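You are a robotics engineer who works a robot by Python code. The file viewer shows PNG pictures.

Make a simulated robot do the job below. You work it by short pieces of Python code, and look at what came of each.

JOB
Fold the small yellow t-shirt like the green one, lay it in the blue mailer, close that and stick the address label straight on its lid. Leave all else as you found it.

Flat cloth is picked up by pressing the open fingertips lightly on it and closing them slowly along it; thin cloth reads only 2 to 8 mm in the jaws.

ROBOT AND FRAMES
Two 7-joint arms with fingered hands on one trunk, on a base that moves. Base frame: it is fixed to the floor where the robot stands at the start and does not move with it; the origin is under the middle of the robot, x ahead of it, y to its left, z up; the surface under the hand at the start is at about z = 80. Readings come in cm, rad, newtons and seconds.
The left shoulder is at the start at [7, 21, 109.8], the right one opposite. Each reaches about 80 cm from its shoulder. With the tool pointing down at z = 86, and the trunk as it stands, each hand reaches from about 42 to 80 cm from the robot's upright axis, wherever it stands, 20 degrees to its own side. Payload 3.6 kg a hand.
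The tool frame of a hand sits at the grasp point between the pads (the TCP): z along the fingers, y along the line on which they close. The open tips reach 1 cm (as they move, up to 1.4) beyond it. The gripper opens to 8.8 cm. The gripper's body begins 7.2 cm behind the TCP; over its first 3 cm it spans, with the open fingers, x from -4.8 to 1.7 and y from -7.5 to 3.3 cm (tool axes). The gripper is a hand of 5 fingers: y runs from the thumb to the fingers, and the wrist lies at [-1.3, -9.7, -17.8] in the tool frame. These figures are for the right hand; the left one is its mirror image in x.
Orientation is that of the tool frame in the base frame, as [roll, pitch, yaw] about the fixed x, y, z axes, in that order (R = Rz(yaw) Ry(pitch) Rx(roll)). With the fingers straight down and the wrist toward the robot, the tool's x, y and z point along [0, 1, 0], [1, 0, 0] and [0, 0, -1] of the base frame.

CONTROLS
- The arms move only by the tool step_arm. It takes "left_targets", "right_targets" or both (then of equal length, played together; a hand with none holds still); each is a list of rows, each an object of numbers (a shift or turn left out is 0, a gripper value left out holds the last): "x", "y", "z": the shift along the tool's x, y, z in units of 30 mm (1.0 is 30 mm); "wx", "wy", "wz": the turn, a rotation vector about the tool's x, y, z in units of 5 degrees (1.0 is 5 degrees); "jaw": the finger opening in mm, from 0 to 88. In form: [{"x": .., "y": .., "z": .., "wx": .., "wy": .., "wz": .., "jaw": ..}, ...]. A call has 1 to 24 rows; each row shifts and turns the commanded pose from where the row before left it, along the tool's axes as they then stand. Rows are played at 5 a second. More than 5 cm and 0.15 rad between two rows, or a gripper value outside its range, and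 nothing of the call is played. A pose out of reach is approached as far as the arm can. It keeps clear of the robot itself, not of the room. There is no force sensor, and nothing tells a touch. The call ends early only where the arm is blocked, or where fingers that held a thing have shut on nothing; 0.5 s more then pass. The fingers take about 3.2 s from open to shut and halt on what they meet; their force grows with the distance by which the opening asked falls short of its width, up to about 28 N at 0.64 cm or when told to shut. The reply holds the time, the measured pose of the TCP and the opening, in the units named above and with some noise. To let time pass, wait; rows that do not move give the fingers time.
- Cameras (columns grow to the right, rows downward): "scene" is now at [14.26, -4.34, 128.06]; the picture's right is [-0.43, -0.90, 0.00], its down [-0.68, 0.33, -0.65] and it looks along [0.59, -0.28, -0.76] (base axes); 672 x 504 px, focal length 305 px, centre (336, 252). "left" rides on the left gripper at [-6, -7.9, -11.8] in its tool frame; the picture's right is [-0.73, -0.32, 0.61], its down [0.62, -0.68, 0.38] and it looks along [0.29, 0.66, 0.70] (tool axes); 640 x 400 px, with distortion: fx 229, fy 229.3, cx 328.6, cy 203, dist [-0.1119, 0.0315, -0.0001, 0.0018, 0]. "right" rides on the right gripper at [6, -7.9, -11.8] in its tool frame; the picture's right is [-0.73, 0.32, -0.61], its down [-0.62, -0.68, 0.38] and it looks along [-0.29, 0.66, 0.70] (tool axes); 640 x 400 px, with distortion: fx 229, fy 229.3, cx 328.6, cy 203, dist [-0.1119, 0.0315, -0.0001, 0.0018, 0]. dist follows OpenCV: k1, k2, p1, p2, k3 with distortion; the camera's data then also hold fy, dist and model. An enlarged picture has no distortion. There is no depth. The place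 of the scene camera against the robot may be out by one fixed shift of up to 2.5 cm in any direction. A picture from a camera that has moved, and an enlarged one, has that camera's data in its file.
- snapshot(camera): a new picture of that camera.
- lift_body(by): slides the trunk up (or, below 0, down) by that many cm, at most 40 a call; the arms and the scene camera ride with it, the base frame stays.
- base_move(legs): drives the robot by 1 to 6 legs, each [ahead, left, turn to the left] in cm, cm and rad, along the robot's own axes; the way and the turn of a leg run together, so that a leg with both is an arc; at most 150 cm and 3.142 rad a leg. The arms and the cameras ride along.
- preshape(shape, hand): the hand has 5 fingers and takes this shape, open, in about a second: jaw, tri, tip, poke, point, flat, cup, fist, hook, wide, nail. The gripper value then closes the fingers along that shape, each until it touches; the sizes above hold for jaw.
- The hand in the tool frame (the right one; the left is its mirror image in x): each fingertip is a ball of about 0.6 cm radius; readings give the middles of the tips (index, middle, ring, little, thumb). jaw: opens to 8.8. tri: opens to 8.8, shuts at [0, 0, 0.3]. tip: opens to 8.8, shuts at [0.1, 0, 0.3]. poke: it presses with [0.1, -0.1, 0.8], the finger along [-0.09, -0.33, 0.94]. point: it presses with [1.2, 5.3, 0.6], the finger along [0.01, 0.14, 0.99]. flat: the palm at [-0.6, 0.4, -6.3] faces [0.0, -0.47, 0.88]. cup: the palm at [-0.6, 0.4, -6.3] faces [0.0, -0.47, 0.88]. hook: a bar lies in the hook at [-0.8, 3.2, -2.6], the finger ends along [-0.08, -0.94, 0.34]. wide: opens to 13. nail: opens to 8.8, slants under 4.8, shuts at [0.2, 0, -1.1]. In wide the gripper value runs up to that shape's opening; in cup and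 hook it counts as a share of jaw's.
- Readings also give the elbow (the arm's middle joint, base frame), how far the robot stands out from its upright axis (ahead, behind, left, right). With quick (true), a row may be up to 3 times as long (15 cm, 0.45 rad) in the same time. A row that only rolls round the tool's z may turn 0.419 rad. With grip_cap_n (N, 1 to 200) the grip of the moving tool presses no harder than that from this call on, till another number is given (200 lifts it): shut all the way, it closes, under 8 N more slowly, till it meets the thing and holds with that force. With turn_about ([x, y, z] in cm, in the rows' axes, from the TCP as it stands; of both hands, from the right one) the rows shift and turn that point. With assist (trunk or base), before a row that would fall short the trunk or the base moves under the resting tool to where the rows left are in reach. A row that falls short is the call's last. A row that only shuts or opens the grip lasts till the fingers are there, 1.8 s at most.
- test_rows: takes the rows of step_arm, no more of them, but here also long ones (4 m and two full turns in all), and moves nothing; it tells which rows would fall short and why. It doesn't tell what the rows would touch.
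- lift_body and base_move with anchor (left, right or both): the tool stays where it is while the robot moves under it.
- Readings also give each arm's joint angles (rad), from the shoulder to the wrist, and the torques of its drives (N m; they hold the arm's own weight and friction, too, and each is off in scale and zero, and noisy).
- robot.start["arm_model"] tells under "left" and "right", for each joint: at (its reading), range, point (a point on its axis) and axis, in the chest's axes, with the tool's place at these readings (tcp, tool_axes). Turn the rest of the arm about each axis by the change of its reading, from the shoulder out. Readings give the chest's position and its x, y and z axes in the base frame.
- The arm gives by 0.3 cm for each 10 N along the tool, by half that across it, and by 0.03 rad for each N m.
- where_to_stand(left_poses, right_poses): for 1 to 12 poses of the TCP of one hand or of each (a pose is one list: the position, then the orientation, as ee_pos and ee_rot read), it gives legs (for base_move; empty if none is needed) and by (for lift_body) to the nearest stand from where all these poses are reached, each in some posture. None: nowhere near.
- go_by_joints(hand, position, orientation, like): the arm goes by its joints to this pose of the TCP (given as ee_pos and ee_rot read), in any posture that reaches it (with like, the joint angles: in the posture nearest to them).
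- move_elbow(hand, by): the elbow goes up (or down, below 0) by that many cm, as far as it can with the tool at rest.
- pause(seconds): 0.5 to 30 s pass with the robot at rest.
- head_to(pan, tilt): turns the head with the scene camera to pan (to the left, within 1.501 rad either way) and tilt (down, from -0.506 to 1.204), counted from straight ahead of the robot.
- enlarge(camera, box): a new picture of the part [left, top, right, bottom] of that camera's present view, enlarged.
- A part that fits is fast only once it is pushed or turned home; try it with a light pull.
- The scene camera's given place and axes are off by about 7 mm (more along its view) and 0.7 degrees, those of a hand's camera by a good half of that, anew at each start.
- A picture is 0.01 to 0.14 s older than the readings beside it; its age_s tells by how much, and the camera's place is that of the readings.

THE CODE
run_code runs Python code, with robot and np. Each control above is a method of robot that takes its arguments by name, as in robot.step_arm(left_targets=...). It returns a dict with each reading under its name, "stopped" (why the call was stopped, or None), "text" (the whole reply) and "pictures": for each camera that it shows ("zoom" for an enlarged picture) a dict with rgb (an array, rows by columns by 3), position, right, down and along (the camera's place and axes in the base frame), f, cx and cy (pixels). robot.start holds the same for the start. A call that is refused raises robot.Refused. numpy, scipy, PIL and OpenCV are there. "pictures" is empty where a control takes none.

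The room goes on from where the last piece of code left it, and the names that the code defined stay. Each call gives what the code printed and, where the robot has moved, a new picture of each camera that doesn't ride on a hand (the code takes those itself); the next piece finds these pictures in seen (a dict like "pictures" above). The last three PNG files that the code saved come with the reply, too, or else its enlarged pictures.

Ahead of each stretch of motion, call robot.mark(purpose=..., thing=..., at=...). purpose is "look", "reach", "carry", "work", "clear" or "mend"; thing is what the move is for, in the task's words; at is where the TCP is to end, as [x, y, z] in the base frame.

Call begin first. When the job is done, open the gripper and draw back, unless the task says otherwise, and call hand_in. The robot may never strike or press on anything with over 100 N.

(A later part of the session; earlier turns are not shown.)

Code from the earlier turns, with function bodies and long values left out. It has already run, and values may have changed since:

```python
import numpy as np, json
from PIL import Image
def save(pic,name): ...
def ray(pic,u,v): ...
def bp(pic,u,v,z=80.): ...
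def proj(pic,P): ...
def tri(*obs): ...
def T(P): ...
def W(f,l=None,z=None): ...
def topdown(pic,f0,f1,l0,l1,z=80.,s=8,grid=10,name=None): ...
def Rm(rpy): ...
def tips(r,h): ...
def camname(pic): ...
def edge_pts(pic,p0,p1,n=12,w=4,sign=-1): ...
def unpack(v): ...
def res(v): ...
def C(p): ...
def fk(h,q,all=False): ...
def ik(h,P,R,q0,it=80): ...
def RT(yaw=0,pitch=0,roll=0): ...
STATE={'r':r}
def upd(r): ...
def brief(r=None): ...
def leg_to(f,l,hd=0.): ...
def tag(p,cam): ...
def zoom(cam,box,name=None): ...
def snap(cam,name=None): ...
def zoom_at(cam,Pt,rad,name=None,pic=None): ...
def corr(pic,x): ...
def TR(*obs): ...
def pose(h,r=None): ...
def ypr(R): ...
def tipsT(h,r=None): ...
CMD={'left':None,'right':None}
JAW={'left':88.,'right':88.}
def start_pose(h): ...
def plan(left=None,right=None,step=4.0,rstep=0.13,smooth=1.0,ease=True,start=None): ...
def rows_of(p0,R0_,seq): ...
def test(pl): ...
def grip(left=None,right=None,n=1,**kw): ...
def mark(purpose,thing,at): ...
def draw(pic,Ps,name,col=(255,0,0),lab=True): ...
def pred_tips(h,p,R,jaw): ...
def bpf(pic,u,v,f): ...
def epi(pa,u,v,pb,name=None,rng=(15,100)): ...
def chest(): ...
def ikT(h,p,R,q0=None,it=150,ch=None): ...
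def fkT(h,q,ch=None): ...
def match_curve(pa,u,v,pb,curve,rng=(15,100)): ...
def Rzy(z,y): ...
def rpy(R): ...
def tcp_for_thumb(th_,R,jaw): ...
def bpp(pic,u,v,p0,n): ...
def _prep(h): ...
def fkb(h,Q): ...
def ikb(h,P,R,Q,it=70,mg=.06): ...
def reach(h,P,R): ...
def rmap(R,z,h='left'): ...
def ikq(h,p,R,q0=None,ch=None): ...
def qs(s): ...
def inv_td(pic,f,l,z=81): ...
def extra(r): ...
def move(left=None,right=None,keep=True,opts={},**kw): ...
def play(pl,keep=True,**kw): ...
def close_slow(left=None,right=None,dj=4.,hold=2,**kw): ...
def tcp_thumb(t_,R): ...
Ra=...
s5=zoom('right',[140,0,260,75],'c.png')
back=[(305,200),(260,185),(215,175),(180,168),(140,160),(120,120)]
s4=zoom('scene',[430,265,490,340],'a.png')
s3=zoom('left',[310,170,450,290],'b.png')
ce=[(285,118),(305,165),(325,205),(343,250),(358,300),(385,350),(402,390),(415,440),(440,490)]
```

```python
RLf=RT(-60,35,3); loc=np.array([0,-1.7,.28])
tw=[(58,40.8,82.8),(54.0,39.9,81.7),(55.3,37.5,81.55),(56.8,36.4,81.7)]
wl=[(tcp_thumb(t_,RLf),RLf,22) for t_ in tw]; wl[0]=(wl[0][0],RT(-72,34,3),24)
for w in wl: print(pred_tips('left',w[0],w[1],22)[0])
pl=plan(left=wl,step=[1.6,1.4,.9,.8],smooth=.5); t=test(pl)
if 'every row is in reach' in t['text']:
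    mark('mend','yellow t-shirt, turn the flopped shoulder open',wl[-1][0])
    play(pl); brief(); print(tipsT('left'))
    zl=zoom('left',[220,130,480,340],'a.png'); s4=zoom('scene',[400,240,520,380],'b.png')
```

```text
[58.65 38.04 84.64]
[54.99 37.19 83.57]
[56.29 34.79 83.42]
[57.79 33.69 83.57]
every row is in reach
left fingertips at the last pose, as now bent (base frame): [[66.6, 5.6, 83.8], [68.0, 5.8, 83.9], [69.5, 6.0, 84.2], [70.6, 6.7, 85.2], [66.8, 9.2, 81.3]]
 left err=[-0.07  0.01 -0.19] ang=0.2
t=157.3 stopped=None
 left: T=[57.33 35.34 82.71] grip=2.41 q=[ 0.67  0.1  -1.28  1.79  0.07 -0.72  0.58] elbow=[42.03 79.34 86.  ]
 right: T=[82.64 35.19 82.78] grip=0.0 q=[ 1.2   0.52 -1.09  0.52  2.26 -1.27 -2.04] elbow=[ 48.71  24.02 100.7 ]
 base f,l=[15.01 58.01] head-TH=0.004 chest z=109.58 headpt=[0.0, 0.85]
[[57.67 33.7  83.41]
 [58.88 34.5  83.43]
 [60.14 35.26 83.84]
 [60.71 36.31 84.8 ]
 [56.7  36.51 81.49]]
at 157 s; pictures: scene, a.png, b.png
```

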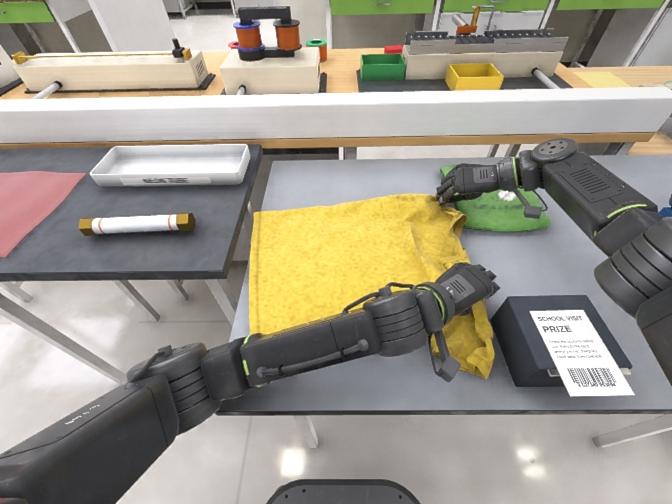

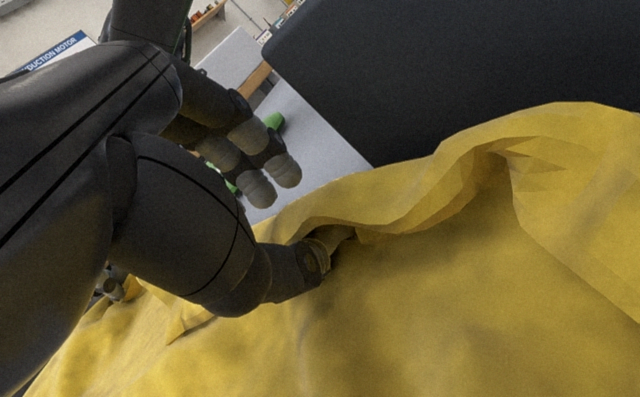

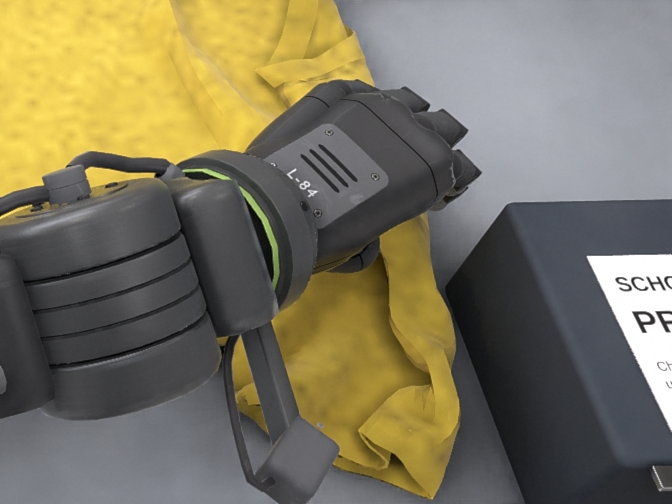

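```python
print(STATE['r']['left_joint torques'])
r=upd(robot.move_elbow(hand='left',by=18)); extra(r); brief()
print(pose('left')[0]-CMD['left'][0])
```

```text
[6.28, -5.39, 4.94, 4.76, -0.39, 0.7, 0.0]
t=158.9 stopped=None
 left: T=[57.35 35.33 82.76] grip=2.41 q=[ 1.41  0.04 -2.    1.79 -0.2  -0.78  1.76] elbow=[ 52.37  77.79 103.6 ]
 right: T=[82.66 35.19 82.79] grip=0.0 q=[ 1.2   0.52 -1.09  0.53  2.26 -1.27 -2.04] elbow=[ 48.75  23.93 100.6 ]
 base f,l=[15.01 58.01] head-TH=0.004 chest z=109.53 headpt=[0.0, 0.85]
[-0.06  0.01 -0.14]
at 159 s; pictures: scene
```

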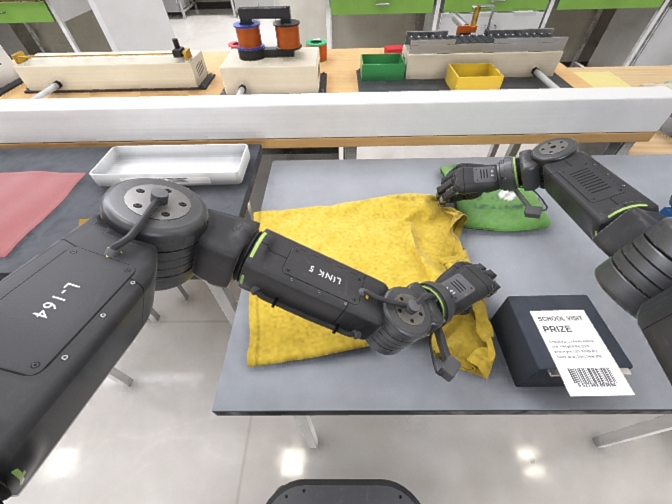

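```python
CMD['left']=(CMD['left'][0]+[-.04,0,-.13],CMD['left'][1])
RLf=RT(-62,32,3)
move(left=[(tcp_thumb((59,36.1,82.0),RLf),RLf,22),(tcp_thumb((62,35.9,82.2),RLf),RLf,22)],step=1.1,smooth=.5); brief(); print(tipsT('left'))
zl=zoom('left',[150,130,480,380],'a.png'); s4=zoom('scene',[400,210,520,360],'b.png')
```

```text
left err=[-0.02  0.01 -0.02] ang=0.1
t=160.6 stopped=None
 left: T=[62.57 34.76 83.32] grip=2.41 q=[ 1.48  0.02 -2.    1.6  -0.11 -0.54  1.74] elbow=[ 52.67  77.16 105.8 ]
 right: T=[82.67 35.19 82.77] grip=0.0 q=[ 1.2   0.52 -1.09  0.52  2.26 -1.27 -2.05] elbow=[ 48.71  24.02 100.7 ]
 base f,l=[15.01 58.01] head-TH=0.004 chest z=109.72 headpt=[0.0, 0.85]
[[62.87 33.09 83.94]
 [64.11 33.84 83.96]
 [65.41 34.54 84.37]
 [66.04 35.52 85.35]
 [61.95 36.01 82.17]]
at 161 s; pictures: scene, a.png, b.png
```

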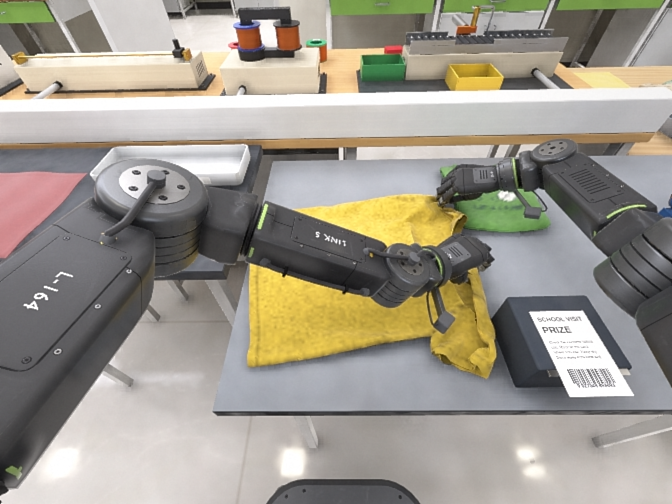

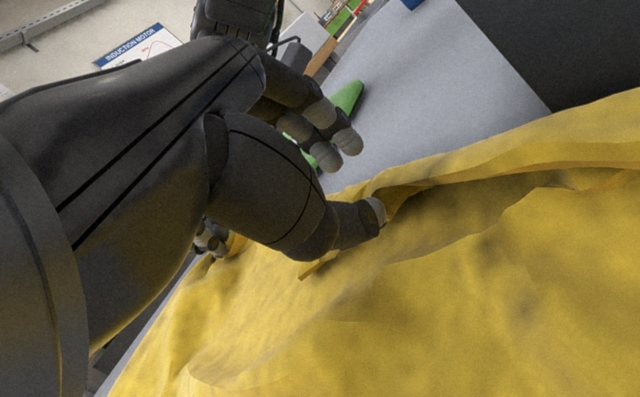

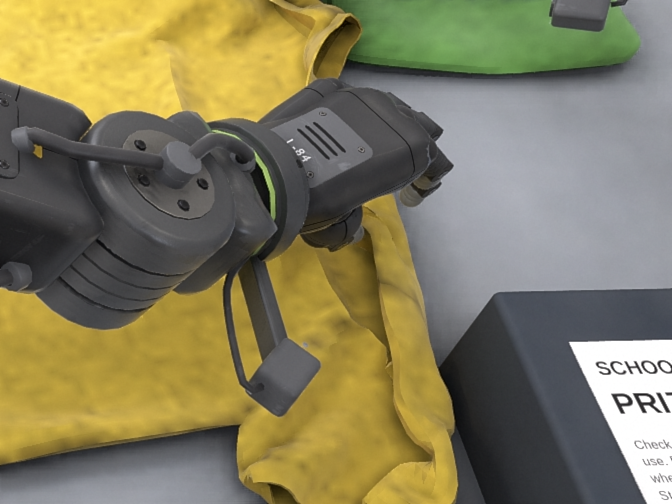

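```python
p0,R0_=CMD['left']; seq=[]
for s,j in zip(np.linspace(0,1,7)[1:],np.linspace(22,0,7)[1:]):
    t_=np.array((62,35.9,82.2))+min(1,2*s)*np.array((.5,-1.0,-.1))
    seq.append((t_-R0_@np.array([0,-(j/20+.6),.25]),R0_,float(j)))
seq+=[seq[-1]]*1
play({'left':((p0,R0_),seq)}); print(STATE['r']['left_grip_width'],STATE['r']['left_fingertips'])
zl=zoom('left',[150,130,480,380],'a.png')
```

```text
left err=[-0.04 -0.02 -0.05] ang=0.1
0.0 [[-0.57, 0.12, 0.31], [0.91, 0.11, 0.29], [2.29, -0.16, -0.03], [3.55, -0.02, -1.02], [0.17, -0.22, 0.21]]
at 163 s; pictures: scene, a.png
```

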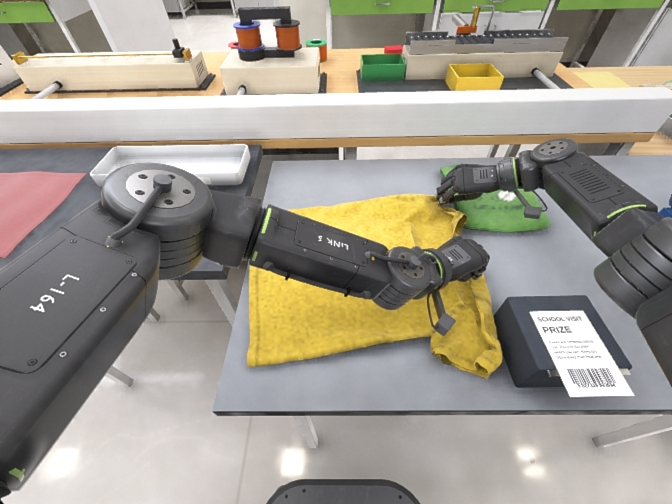

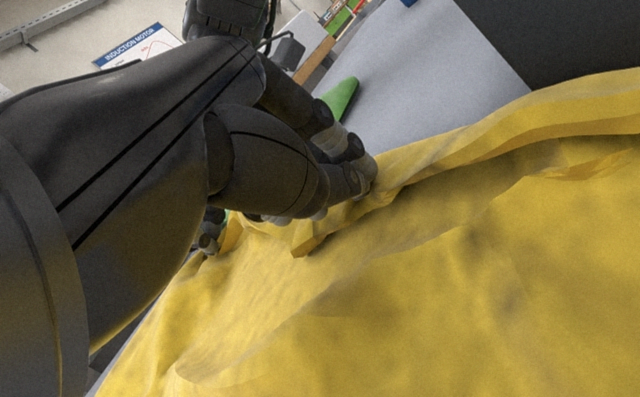

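```python
zl=zoom('left',[270,180,450,310],'a.png'); s4=zoom('scene',[430,250,520,350],'b.png'); Ra=snap('right','c.png'); print(tipsT('left'))
```

```text
[[62.27 34.03 82.35]
 [63.54 34.78 82.43]
 [64.54 35.81 82.63]
 [65.39 36.76 83.6 ]
 [62.75 34.7  82.29]]
at 165 s; pictures: a.png, b.png, c.png
```

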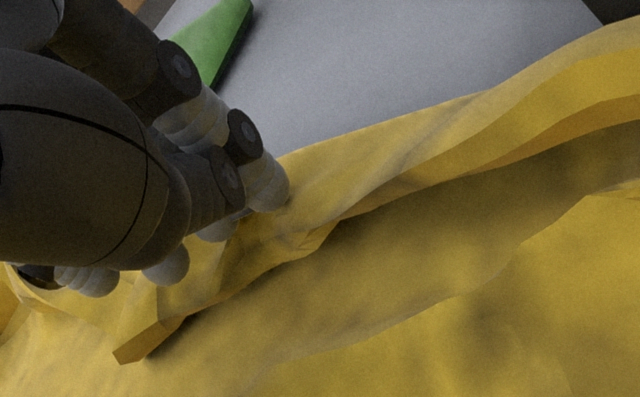

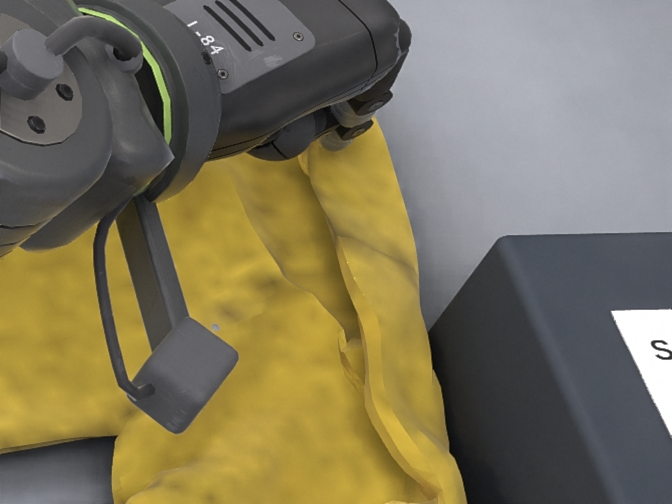

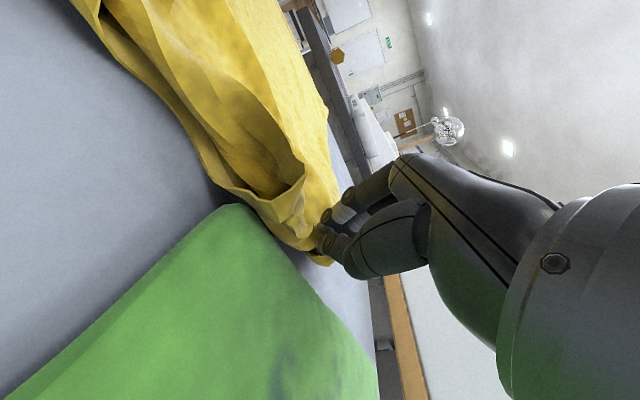

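```python
ce=[(305,165),(322,200),(337,240),(350,285),(362,330),(368,380),(378,415),(405,455),(435,485)]
for uv in[(335,222),(375,192),(410,170),(460,140),(510,105),(560,65)]: print(uv,match_curve(zl,*uv,s4,ce,rng=(8,50)))
print('corner',T(bp(C(zl),120,358,z=80.9)))
for uv in[(372,120),(400,190),(418,270)]: print('fold',T(bp(C(s4),*uv,z=81)))
print('base ridge',match_curve(zl,490,283,s4,[(240,190),(275,265),(320,305),(340,330)],rng=(8,40)),match_curve(zl,585,197,s4,[(240,190),(275,265),(320,305),(340,330)],rng=(8,40)))
```

```text
(335, 222) (array([60.48, 35.07, 81.56]), array([317.21, 190.13]), np.float64(0.3))
(375, 192) (array([58.9 , 35.25, 82.09]), array([329.69, 220.51]), np.float64(0.3))
(410, 170) (array([57.81, 35.39, 82.41]), array([337.67, 242.31]), np.float64(0.3))
(460, 140) (array([56.48, 35.66, 82.83]), array([345.67, 270.  ]), np.float64(0.5))
(510, 105) (array([55.34, 35.93, 83.28]), array([352.46, 294.23]), np.float64(0.2))
(560, 65) (array([54.37, 36.2 , 83.73]), array([357.69, 313.85]), np.float64(0.3))
corner [68.55 36.92 80.9 ]
fold [63.92 31.93 81.  ]
fold [60.84 31.88 81.  ]
fold [57.59 32.3  81.  ]
base ridge (array([57.26, 36.56, 80.89]), array([293.46, 281.41]), np.float64(0.7)) (array([55.44, 36.  , 81.54]), array([331.28, 319.1 ]), np.float64(0.2))
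at 165 s; pictures: none, as the robot has not moved
```

```python
RLf=RT(-72,33,3); loc=np.array([0,-2.3,.28]); JAW['left']=0.
wl=[((61.5,36,84.3),RT(-66,32,3),18),(tcp_thumb((57.3,38.6,82.2),RLf),RLf,34),(tcp_thumb((57.4,37.2,81.55),RLf),RLf,34),(tcp_thumb((58.3,34.6,81.45),RLf),RLf,34),(tcp_thumb((61,32.3,81.45),RLf),RLf,34)]
wl2=[(tcp_thumb((63,29.5,81.5),RLf),RLf,34),(tcp_thumb((63.5,28,81.7),RLf),RLf,34)]
for w in wl+wl2: print(pred_tips('left',w[0],w[1],w[2])[0],'cam',w[0]+w[1]@np.array([-6,-7.9,-11.8]))
t=test(plan(left=wl+wl2))
if 'every row is in reach' in t['text']:
    mark('mend','yellow t-shirt, turn the flopped shoulder open',wl2[-1][0])
    move(left=wl,step=[.7,1.2,.9,1.0,1.2],smooth=.5); brief(); print(tipsT('left'))
    zl=zoom('left',[150,130,480,380],'a.png'); s4=zoom('scene',[400,210,520,360],'b.png')
```

```text
[61.66 34.46 84.78] cam [50.26 44.98 89.84]
[58.04 34.73 84.62] cam [47.57 47.11 89.  ]
[58.14 33.33 83.97] cam [47.67 45.71 88.35]
[59.04 30.73 83.87] cam [48.57 43.11 88.25]
[61.74 28.43 83.87] cam [51.27 40.81 88.25]
[63.74 25.63 83.92] cam [53.27 38.01 88.3 ]
[64.24 24.13 84.12] cam [53.77 36.51 88.5 ]
every row is in reach
left fingertips at the last pose, as now bent (base frame): [[68.5, -3.6, 82.9], [70.0, -3.9, 83.1], [71.4, -3.6, 83.3], [72.7, -3.3, 84.2], [69.2, -3.8, 83.4]]
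 left err=[-0.07  0.01 -0.06] ang=0.2
t=171.1 stopped=None
 left: T=[61.46 30.62 82.88] grip=3.47 q=[ 1.43 -0.07 -1.96  1.43 -0.18 -0.31  1.73] elbow=[ 52.2  74.4 104.3]
 right: T=[82.66 35.19 82.77] grip=0.0 q=[ 1.2   0.52 -1.09  0.53  2.26 -1.27 -2.04] elbow=[ 48.71  24.02 100.7 ]
 base f,l=[15.01 58.01] head-TH=0.004 chest z=109.64 headpt=[0.0, 0.85]
[[61.7  28.45 83.81]
 [62.97 28.86 83.9 ]
 [64.3  29.44 84.28]
 [65.31 30.35 85.23]
 [60.85 32.45 81.51]]
at 171 s; pictures: scene, a.png, b.png
```

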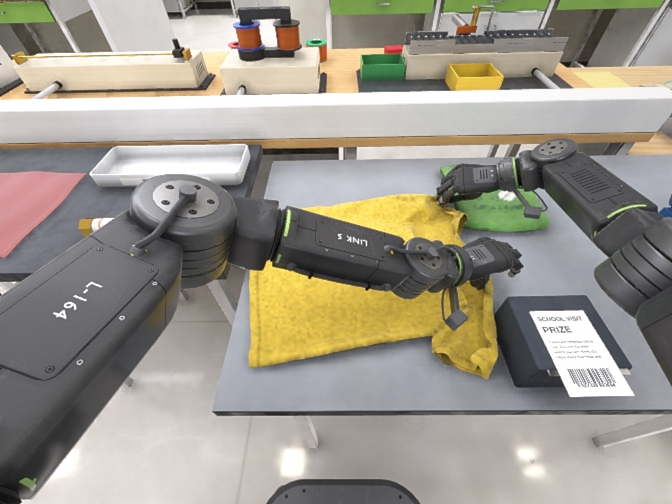

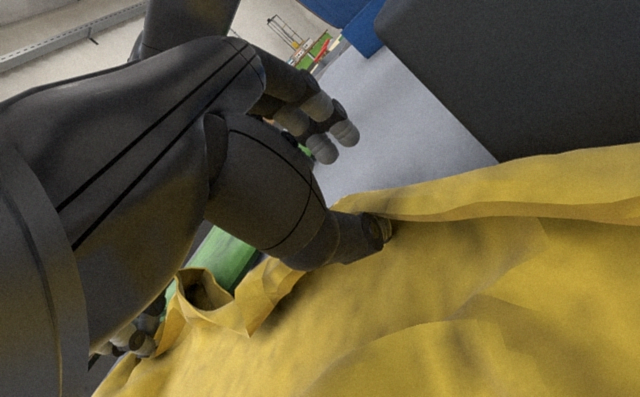

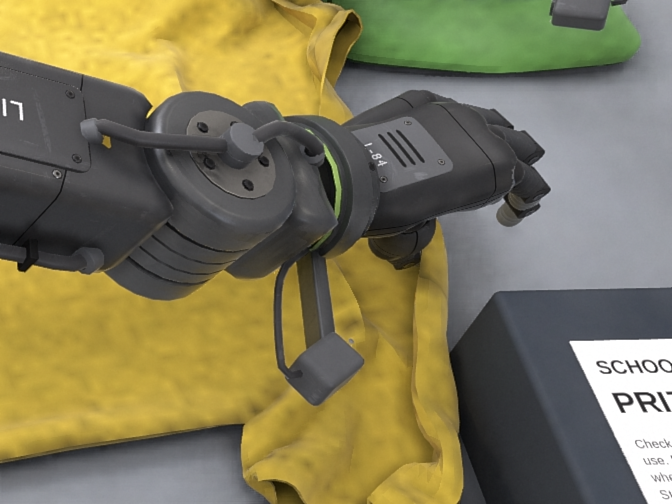

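```python
wl2=[(tcp_thumb((63,29.8,81.4),RLf),RLf,34),(tcp_thumb((63.6,27.3,81.5),RLf),RLf,34)]
move(left=wl2,step=1.2,smooth=.5); brief()
zl=zoom('left',[150,130,480,380],'a.png'); s4=zoom('scene',[420,210,540,360],'b.png'); Ra=snap('right','c.png')
```

```text
left err=[-0.03 -0.01 -0.1 ] ang=0.2
t=173.0 stopped=None
 left: T=[64.1  25.59 82.89] grip=3.47 q=[ 1.36 -0.24 -1.9   1.1   0.02 -0.16  1.5 ] elbow=[ 50.5   69.07 102.7 ]
 right: T=[82.67 35.18 82.77] grip=0.0 q=[ 1.2   0.52 -1.09  0.53  2.26 -1.27 -2.04] elbow=[ 48.71  24.02 100.7 ]
 base f,l=[15.01 58.01] head-TH=0.004 chest z=109.65 headpt=[0.0, 0.85]
at 173 s; pictures: scene, a.png, b.png, c.png
```

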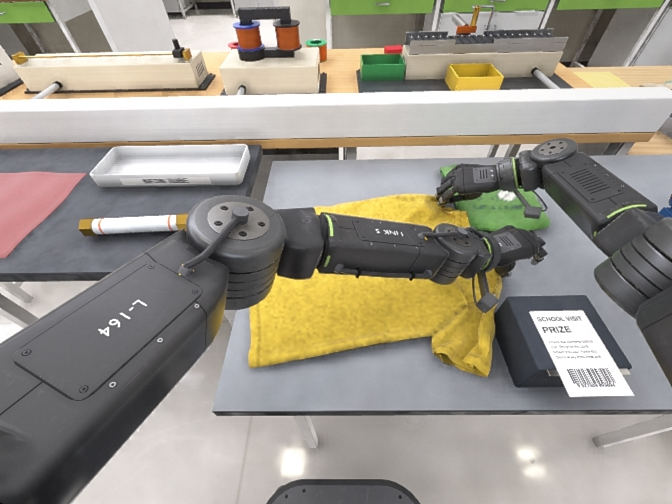

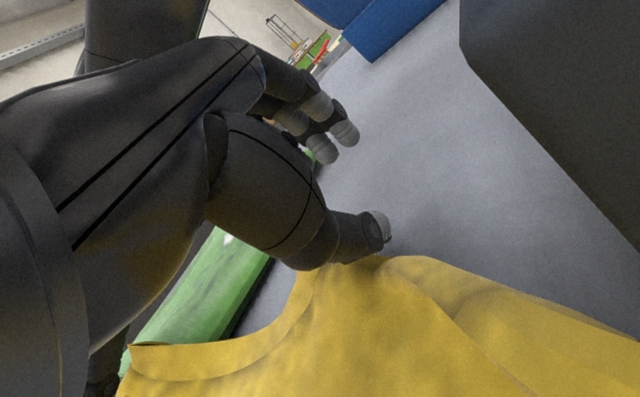

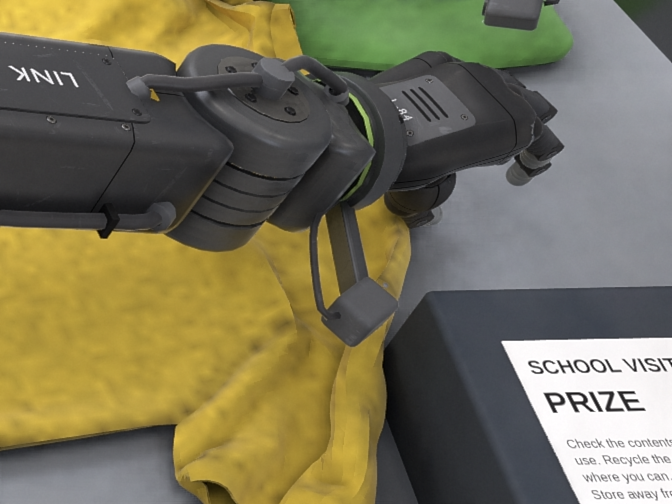

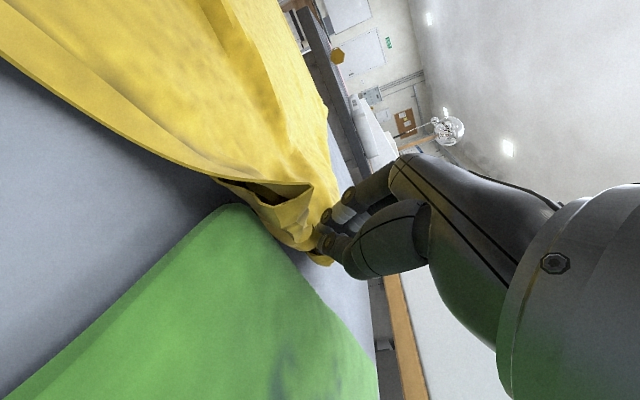

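```python
wl=[((63.5,27.5,89),RT(-66,20,3),34),((66,50,97),RT(-45,5,0),32),((72,76,99),RT(-35,0,0),30)]
pl=plan(left=wl,step=[2.5,4,4]); t=test(pl)
if 'every row is in reach' in t['text']:
    mark('reach','yellow t-shirt, far hem corner',(81,73,81))
    play(pl); brief()
    Sa=snap('scene'); s1=zoom('scene',[225,170,525,395],'a.png'); topdown(C(s1),42,92,22,82,z=80.4,s=13,grid=5,name='b.png'); La=snap('left','c.png')
```

```text
every row is in reach
left fingertips at the last pose, as now bent (base frame): [[98.2, 35.9, 98.7], [99.5, 36.6, 98.7], [100.7, 37.2, 99.0], [101.9, 37.7, 100.0], [96.3, 40.2, 98.8]]
 left err=[-0.05 -0.06  0.07] ang=0.5
t=177.6 stopped=None
 left: T=[71.95 75.94 99.07] grip=3.11 q=[ 2.13  0.86 -2.09  1.75  1.77 -0.79  0.21] elbow=[ 41.51 100.64 120.  ]
 right: T=[82.65 35.28 82.8 ] grip=0.0 q=[ 1.19  0.52 -1.07  0.52  2.24 -1.27 -2.05] elbow=[ 48.71  24.02 100.7 ]
 base f,l=[15.01 58.01] head-TH=0.004 chest z=109.69 headpt=[0.0, 0.85]
at 178 s; pictures: scene, a.png, b.png, c.png
```

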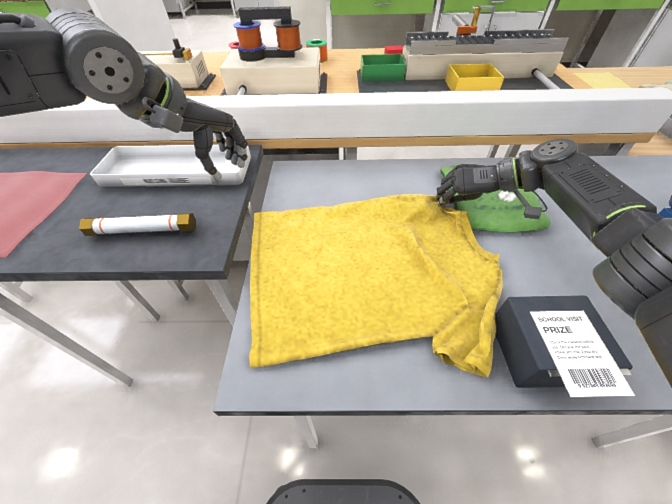

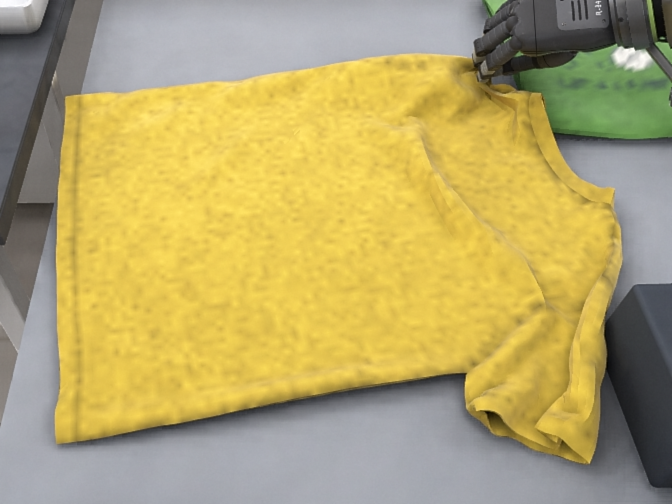

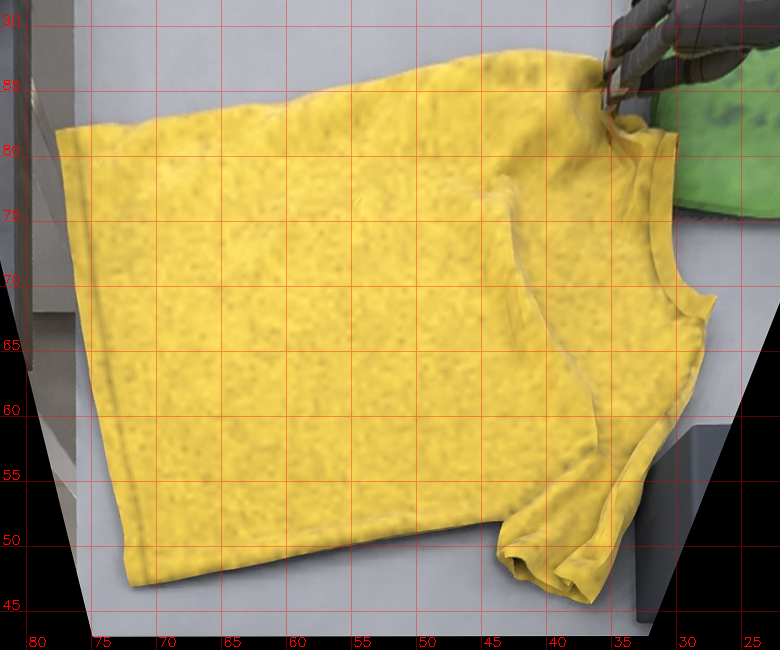

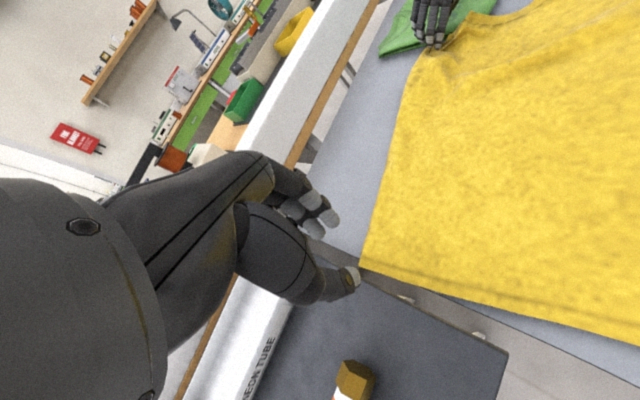

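```python
O=np.array([64.5,74.85]); U=np.array([.167,-.986]); V=np.array([.986,.167])
def S(v,u,h): return np.r_[O+v*V+u*U,80+h]
def Sinv(p): d=np.array(p[:2])-O; return np.array([d@V,d@U,p[2]-80])
print(Sinv(pose('right')[0]))
RLp=RT(-12,2,2); GL=S(14.9,4.8,.92); print(GL,pred_tips('left',GL,RLp,30),[Sinv(p) for p in pred_tips('left',GL,RLp,30)])
pl=plan(left=[(GL+[-1,0,8],RT(-16,2,2),30),(GL+[0,0,3],RLp,30)],step=[3.5,2]); t=test(pl)
if 'every row is in reach' in t['text']:
    play(pl); brief(); zl=zoom('left',[220,120,480,340]); draw(zl,pred_tips('left',GL,RLp,30),'a.png')
```

```text
[11.29 42.05  2.8 ]
[79.99 72.61 80.92] [[81.96 71.69 80.63]
 [82.25 73.06 80.68]
 [82.52 74.42 81.07]
 [77.95 73.05 80.55]] [array([16.68,  6.03,  0.63]), array([17.2 ,  4.73,  0.68]), array([17.7 ,  3.44,  1.07]), array([12.96,  4.02,  0.55])]
every row is in reach
left fingertips at the last pose, as now bent (base frame): [[104.7, 30.1, 83.6], [105.5, 31.2, 83.7], [106.4, 32.2, 84.0], [107.2, 33.2, 85.1], [101.5, 33.0, 83.6]]
 left err=[-0.03 -0.12  0.09] ang=0.2
t=179.7 stopped=None
 left: T=[79.96 72.48 84.01] grip=3.11 q=[ 1.77  0.55 -2.14  1.47  1.13 -0.67  1.04] elbow=[ 49.42  92.98 113.4 ]
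 right: T=[82.66 35.24 82.78] grip=0.0 q=[ 1.19  0.52 -1.07  0.53  2.24 -1.27 -2.04] elbow=[ 48.66  23.89 100.5 ]
 base f,l=[15.01 58.01] head-TH=0.004 chest z=109.55 headpt=[0.0, 0.85]
at 180 s; pictures: scene, a.png
```

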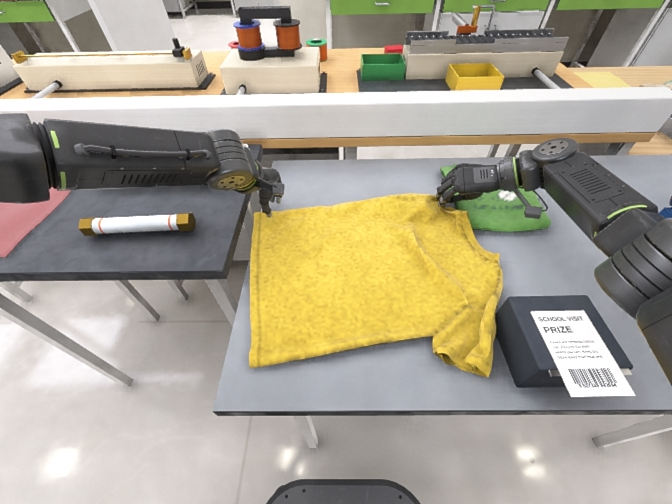

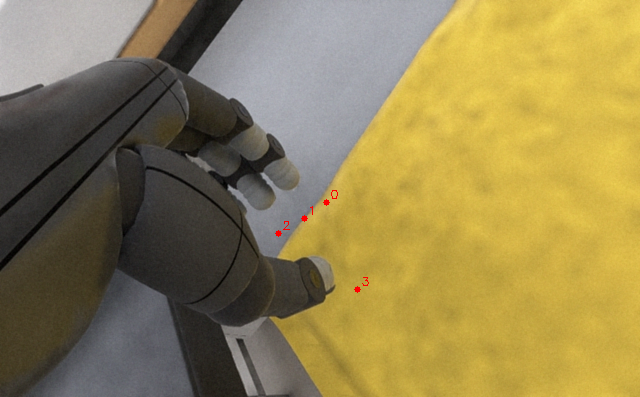

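```python
print([Sinv(T(bp(C(zl),*uv,z=80.35))) for uv in[(345,160),(325,195),(303,220),(283,255)]])
CMD['left']=(CMD['left'][0]+[-.03,-.08,.08],CMD['left'][1])
GL=S(14.3,4.8,.9)
mark('reach','yellow t-shirt, far hem corner',GL)
move(left=[(GL+[0,0,1.2],RLp,30),(GL,RLp,30)],step=[1.2,.8],smooth=.6); print(tipsT('left'))
close_slow(left=0,dj=4.3,hold=2); print(tipsT('left'))
zl=zoom('left',[220,120,480,340],'a.png')
```

```text
[array([17.39,  8.21,  0.35]), array([17.21,  6.24,  0.35]), array([17.5 ,  4.58,  0.35]), array([17.33,  2.6 ,  0.35])]
 left err=[-0.   -0.07  0.26] ang=0.1
[[81.35 71.5  80.88]
 [81.64 72.86 80.97]
 [82.05 74.26 81.36]
 [82.34 75.49 82.38]
 [77.31 72.87 80.9 ]]
closed None [('left', 0.49, [[-0.34, 1.08, 0.24], [1.04, 0.62, 0.19], [2.39, 0.49, -0.01], [3.47, 0.58, -1.02], [0.0, 0.49, -0.28]])]
[[80.39 71.93 80.86]
 [80.23 73.37 80.94]
 [80.38 74.72 81.18]
 [80.64 75.73 82.23]
 [79.87 72.37 81.37]]
at 185 s; pictures: scene, a.png
```

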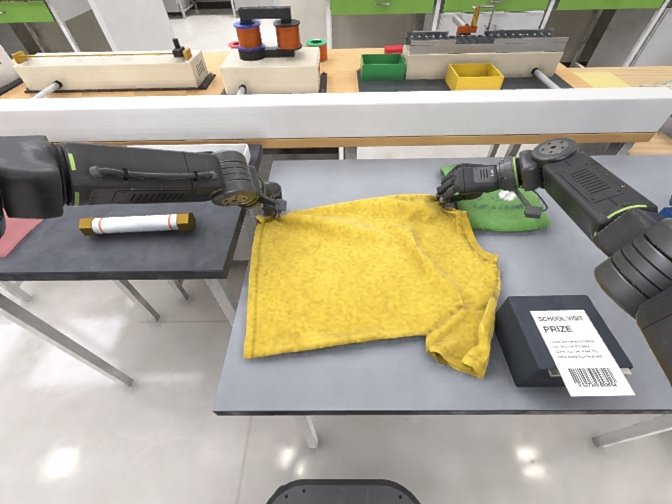

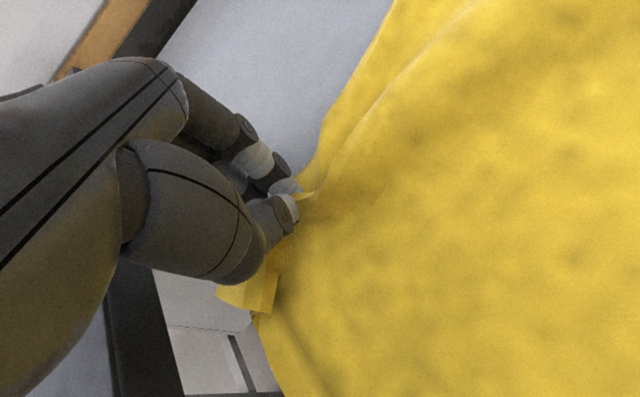

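```python
s1=zoom('scene',[225,170,525,395]); topdown(C(s1),42,92,22,82,z=80.4,s=13,grid=5,name='b.png');
```

```text
at 185 s; pictures: b.png
```

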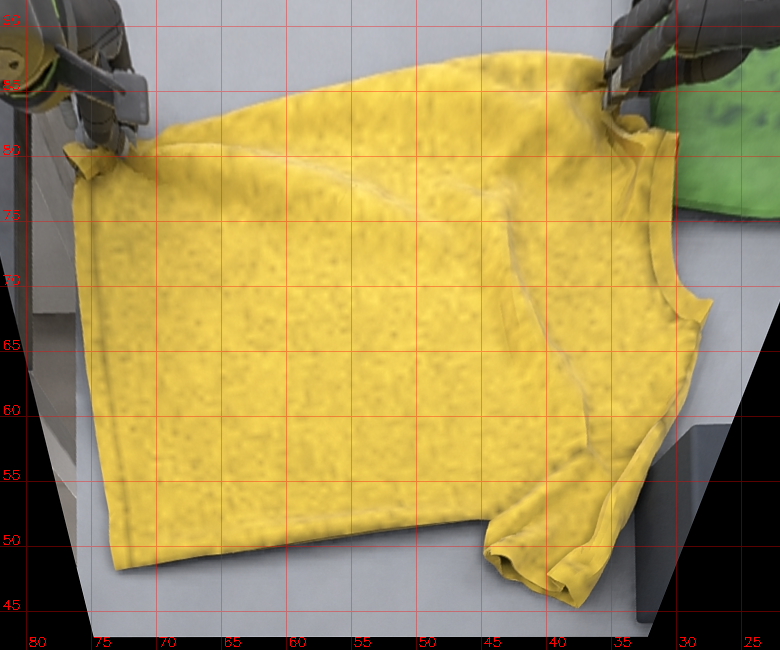

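```python
O=np.array([65.6,75.5]); U=np.array([.155,-.988]); V=np.array([.988,.155])
sl,sr=Sinv(pose('left')[0]),Sinv(pose('right')[0]); print(sl,sr)
ul,ur=sl[1],sr[1]
wl=[(S(12.6,ul,3.5),RT(-10,8,2)),(S(9,ul,4.8),RT(-6,18,2)),(S(5.3,ul,4.2),RT(-3,28,2)),(S(6.3,ul,3.1),RT(0,32,2)),(S(7.0,ul,2.2),RT(0,33,2))]
wr=[(S(10.3,ur,7),RT(88,16,-27)),(S(4,ur-.5,10),RT(78,12,-30)),(S(-2.5,ur-.8,6.8),RT(68,10,-35)),(S(1.5,ur-.3,4.2),RT(65,10,-35)),(S(5,ur,2.6),RT(65,10,-35))]
pl=plan(left=wl,right=wr,step=1.7,rstep=.1); t=test(pl)
print([round(float(np.linalg.norm(a[0]-b[0])),1) for a,b in zip(pl['left'][1],pl['right'][1])])
if 'every row is in reach' in t['text']:
    mark('work','yellow t-shirt, fold the far side to the middle',wr[-1][0])
    play(pl); brief(); print(STATE['r']['right_fingertips'],STATE['r']['left_fingertips'])
    s1=zoom('scene',[225,170,525,395],'a.png'); Ra=snap('right','b.png'); La=snap('left','c.png')
```

```text
[13.17  5.12  1.07] [10.58 42.41  2.81]
every row is in reach
left fingertips at the last pose, as now bent (base frame): [[97.6, 32.7, 82.4], [97.8, 34.2, 82.2], [98.1, 35.5, 82.4], [98.2, 36.7, 83.3], [97.0, 33.4, 82.5]]
right fingertips at the last pose, as now bent (base frame): [[84.8, -1.0, 81.9], [85.2, -2.0, 82.8], [85.4, -3.4, 83.8], [85.6, -3.9, 85.4], [84.4, -1.6, 82.4]]
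[37.5, 37.5, 37.5, 37.5, 37.5, 37.5, 37.5, 37.4, 37.4, 37.4, 37.4, 37.4, 37.3, 37.3, 37.3, 37.3, 37.4]
 left err=[ 0.01  0.01 -0.02] ang=0.3
 right err=[-0.09  0.08  0.03] ang=0.5
t=189.2 stopped=None
 left: T=[73.32 71.54 82.18] grip=0.13 q=[ 1.48  0.69 -2.06  1.96 -0.07 -1.26  1.94] elbow=[ 47.18  96.57 105.9 ]
 right: T=[77.02 34.45 82.63] grip=0.0 q=[ 1.15  1.03 -1.44  1.68  1.09 -0.37 -0.45] elbow=[ 39.07  12.08 102.6 ]
 base f,l=[15.01 58.01] head-TH=0.004 chest z=109.64 headpt=[0.0, 0.85]
[[0.7, 0.77, 0.41], [-0.67, 0.63, 0.31], [-2.29, 0.01, -0.02], [-3.53, 0.04, -1.01], [0.18, 0.16, -0.15]] [[-0.75, 1.04, 0.37], [0.86, 0.49, 0.16], [2.31, 0.18, -0.01], [3.51, 0.4, -1.01], [-0.19, 0.69, -0.25]]
at 189 s; pictures: scene, a.png, b.png, c.png
```

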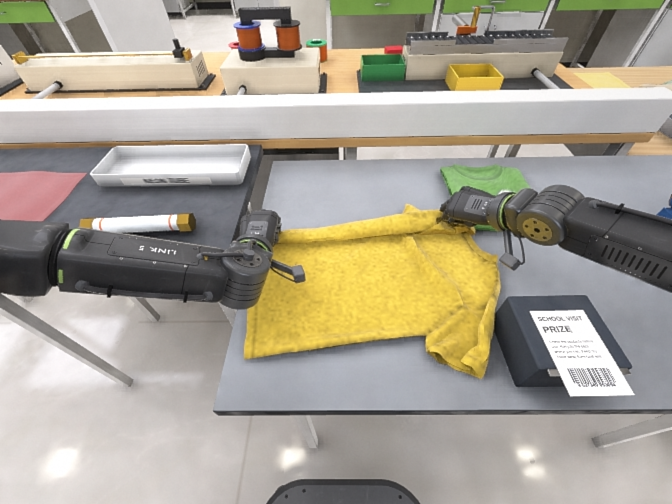

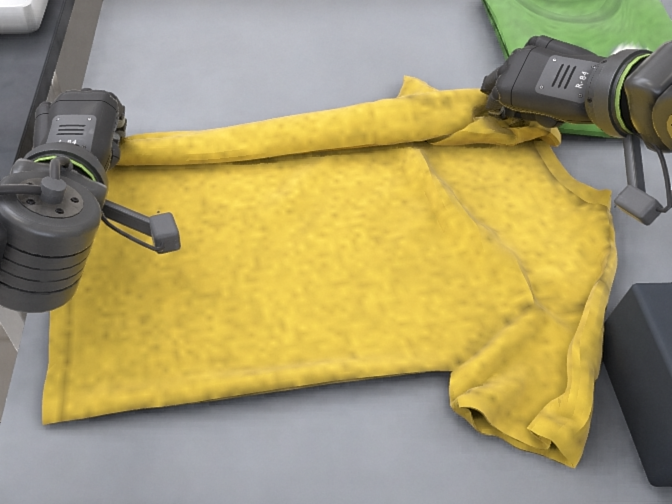

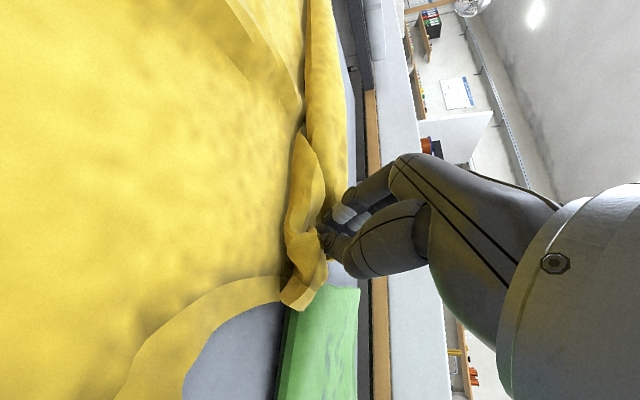

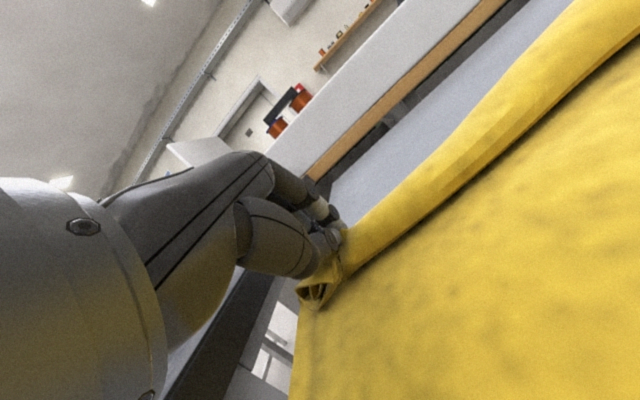

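```python
s2=zoom('scene',[350,185,510,290],'a.png'); s3=zoom('scene',[235,195,395,300])
a=topdown(C(s2),66,90,26,52,z=81,s=20,grid=2); b=topdown(C(s3),66,90,52,79,z=81,s=20,grid=2)
Image.fromarray(np.hstack([b,a])).save('b.png')
s4=zoom('left',[270,130,520,330],'c.png')
```

```text
at 189 s; pictures: a.png, b.png, c.png
```

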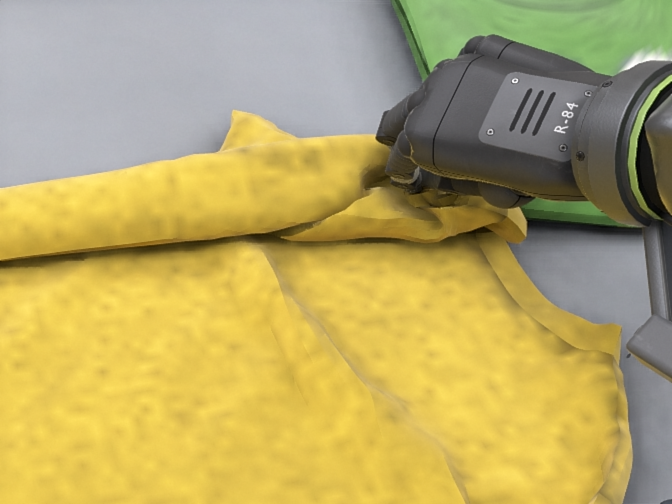

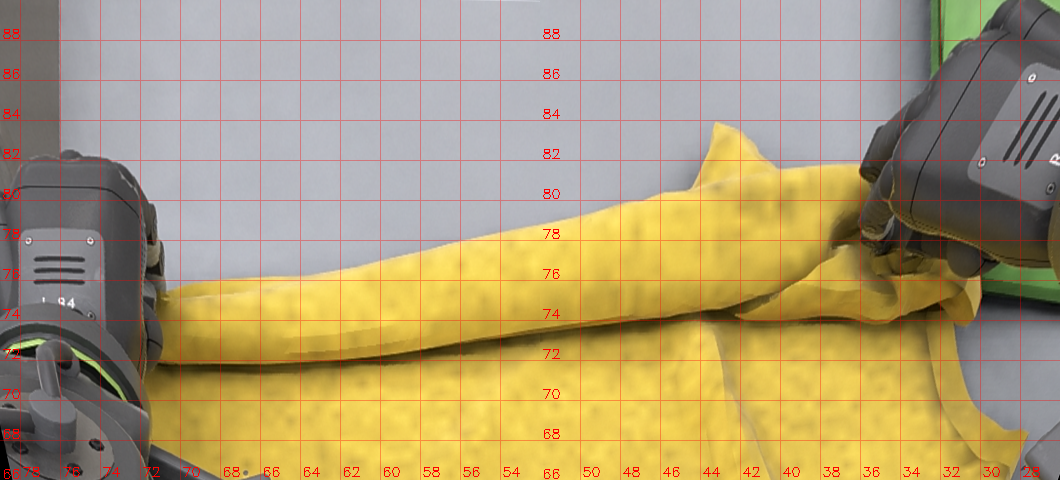

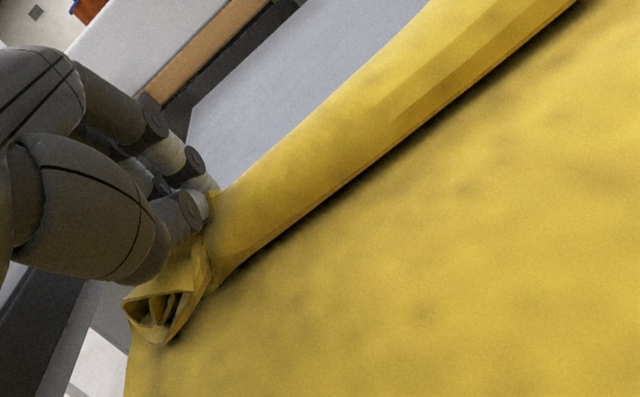

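```python
mark('clear','yellow t-shirt, far hem corner',S(3,6,10))
grip(left=24)
wl=[(S(4.5,ul,4.2),RT(-2,28,2),28),(S(5,12,11),RT(-15,15,0),30),(S(9,20,13),RT(-35,10,0),30)]
pl=plan(left=wl,step=[1.5,3,3]); t=test(pl)
if 'every row is in reach' in t['text']:
    mark('reach','yellow t-shirt, far sleeve',S(13,33,1))
    play(pl); brief()
    La=snap('left','c.png'); s2=zoom('scene',[350,185,510,290],'a.png'); s3=zoom('scene',[235,195,395,300],'b.png')
```

```text
grip 2.47 0.0 None
every row is in reach
left fingertips at the last pose, as now bent (base frame): [[95.0, 16.9, 92.8], [96.2, 17.6, 92.9], [97.5, 18.4, 93.2], [98.5, 19.0, 94.2], [93.7, 20.2, 92.4]]
 left err=[-0.02  0.02 -0.13] ang=0.2
t=193.7 stopped=None
 left: T=[77.57 57.16 92.87] grip=3.01 q=[ 1.86  0.38 -2.01  1.52  1.27 -0.57  0.81] elbow=[ 50.74  88.07 116.8 ]
 right: T=[77.02 34.4  82.63] grip=0.0 q=[ 1.15  1.03 -1.43  1.68  1.09 -0.37 -0.46] elbow=[ 38.98  12.04 102.5 ]
 base f,l=[15.01 58.01] head-TH=0.004 chest z=109.63 headpt=[0.0, 0.85]
at 194 s; pictures: scene, c.png, a.png, b.png
```

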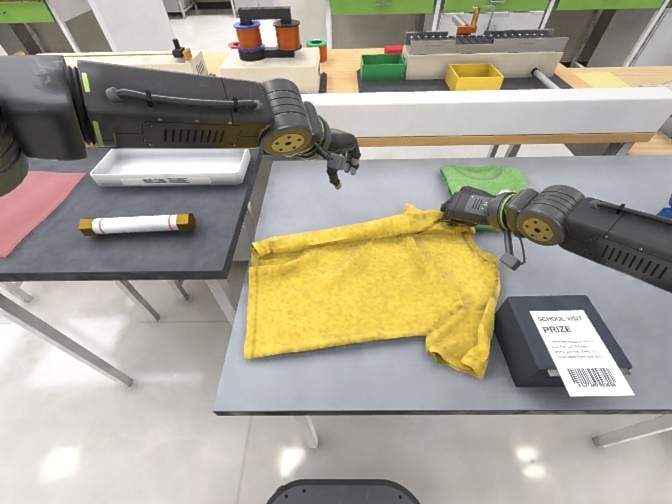

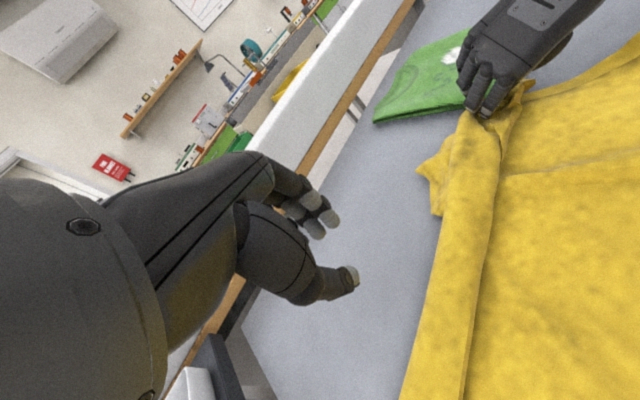

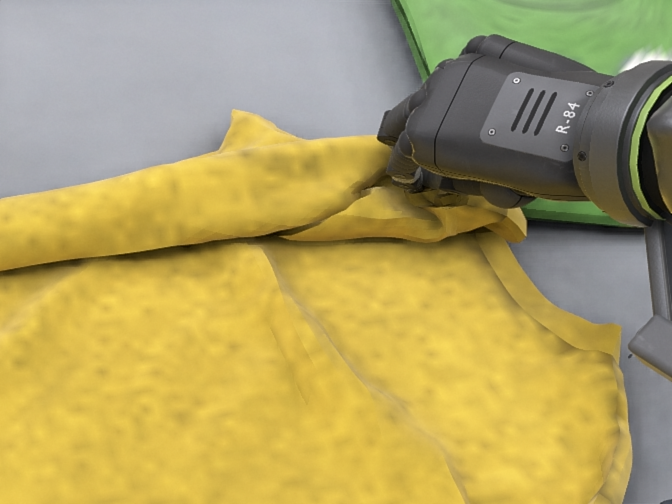

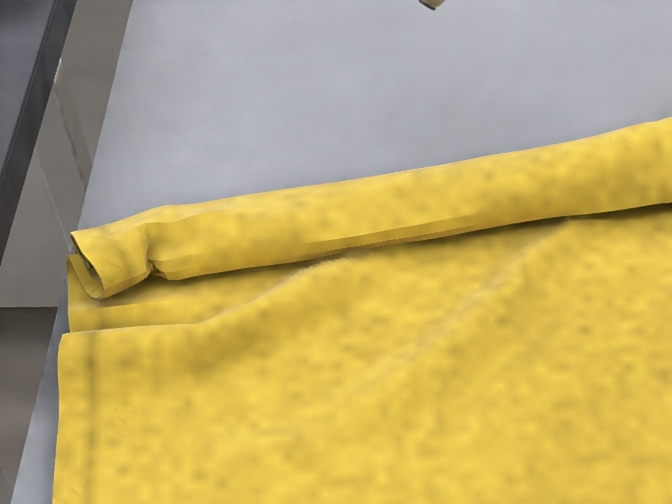

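```python
zl=zoom('left',[380,90,560,240],'a.png'); s2=zoom('scene',[375,190,455,250],'b.png')
s1=zoom('scene',[225,170,525,395]); topdown(C(s1),42,92,22,82,z=80.4,s=13,grid=5,name='c.png');
```

```text
at 194 s; pictures: a.png, b.png, c.png
```

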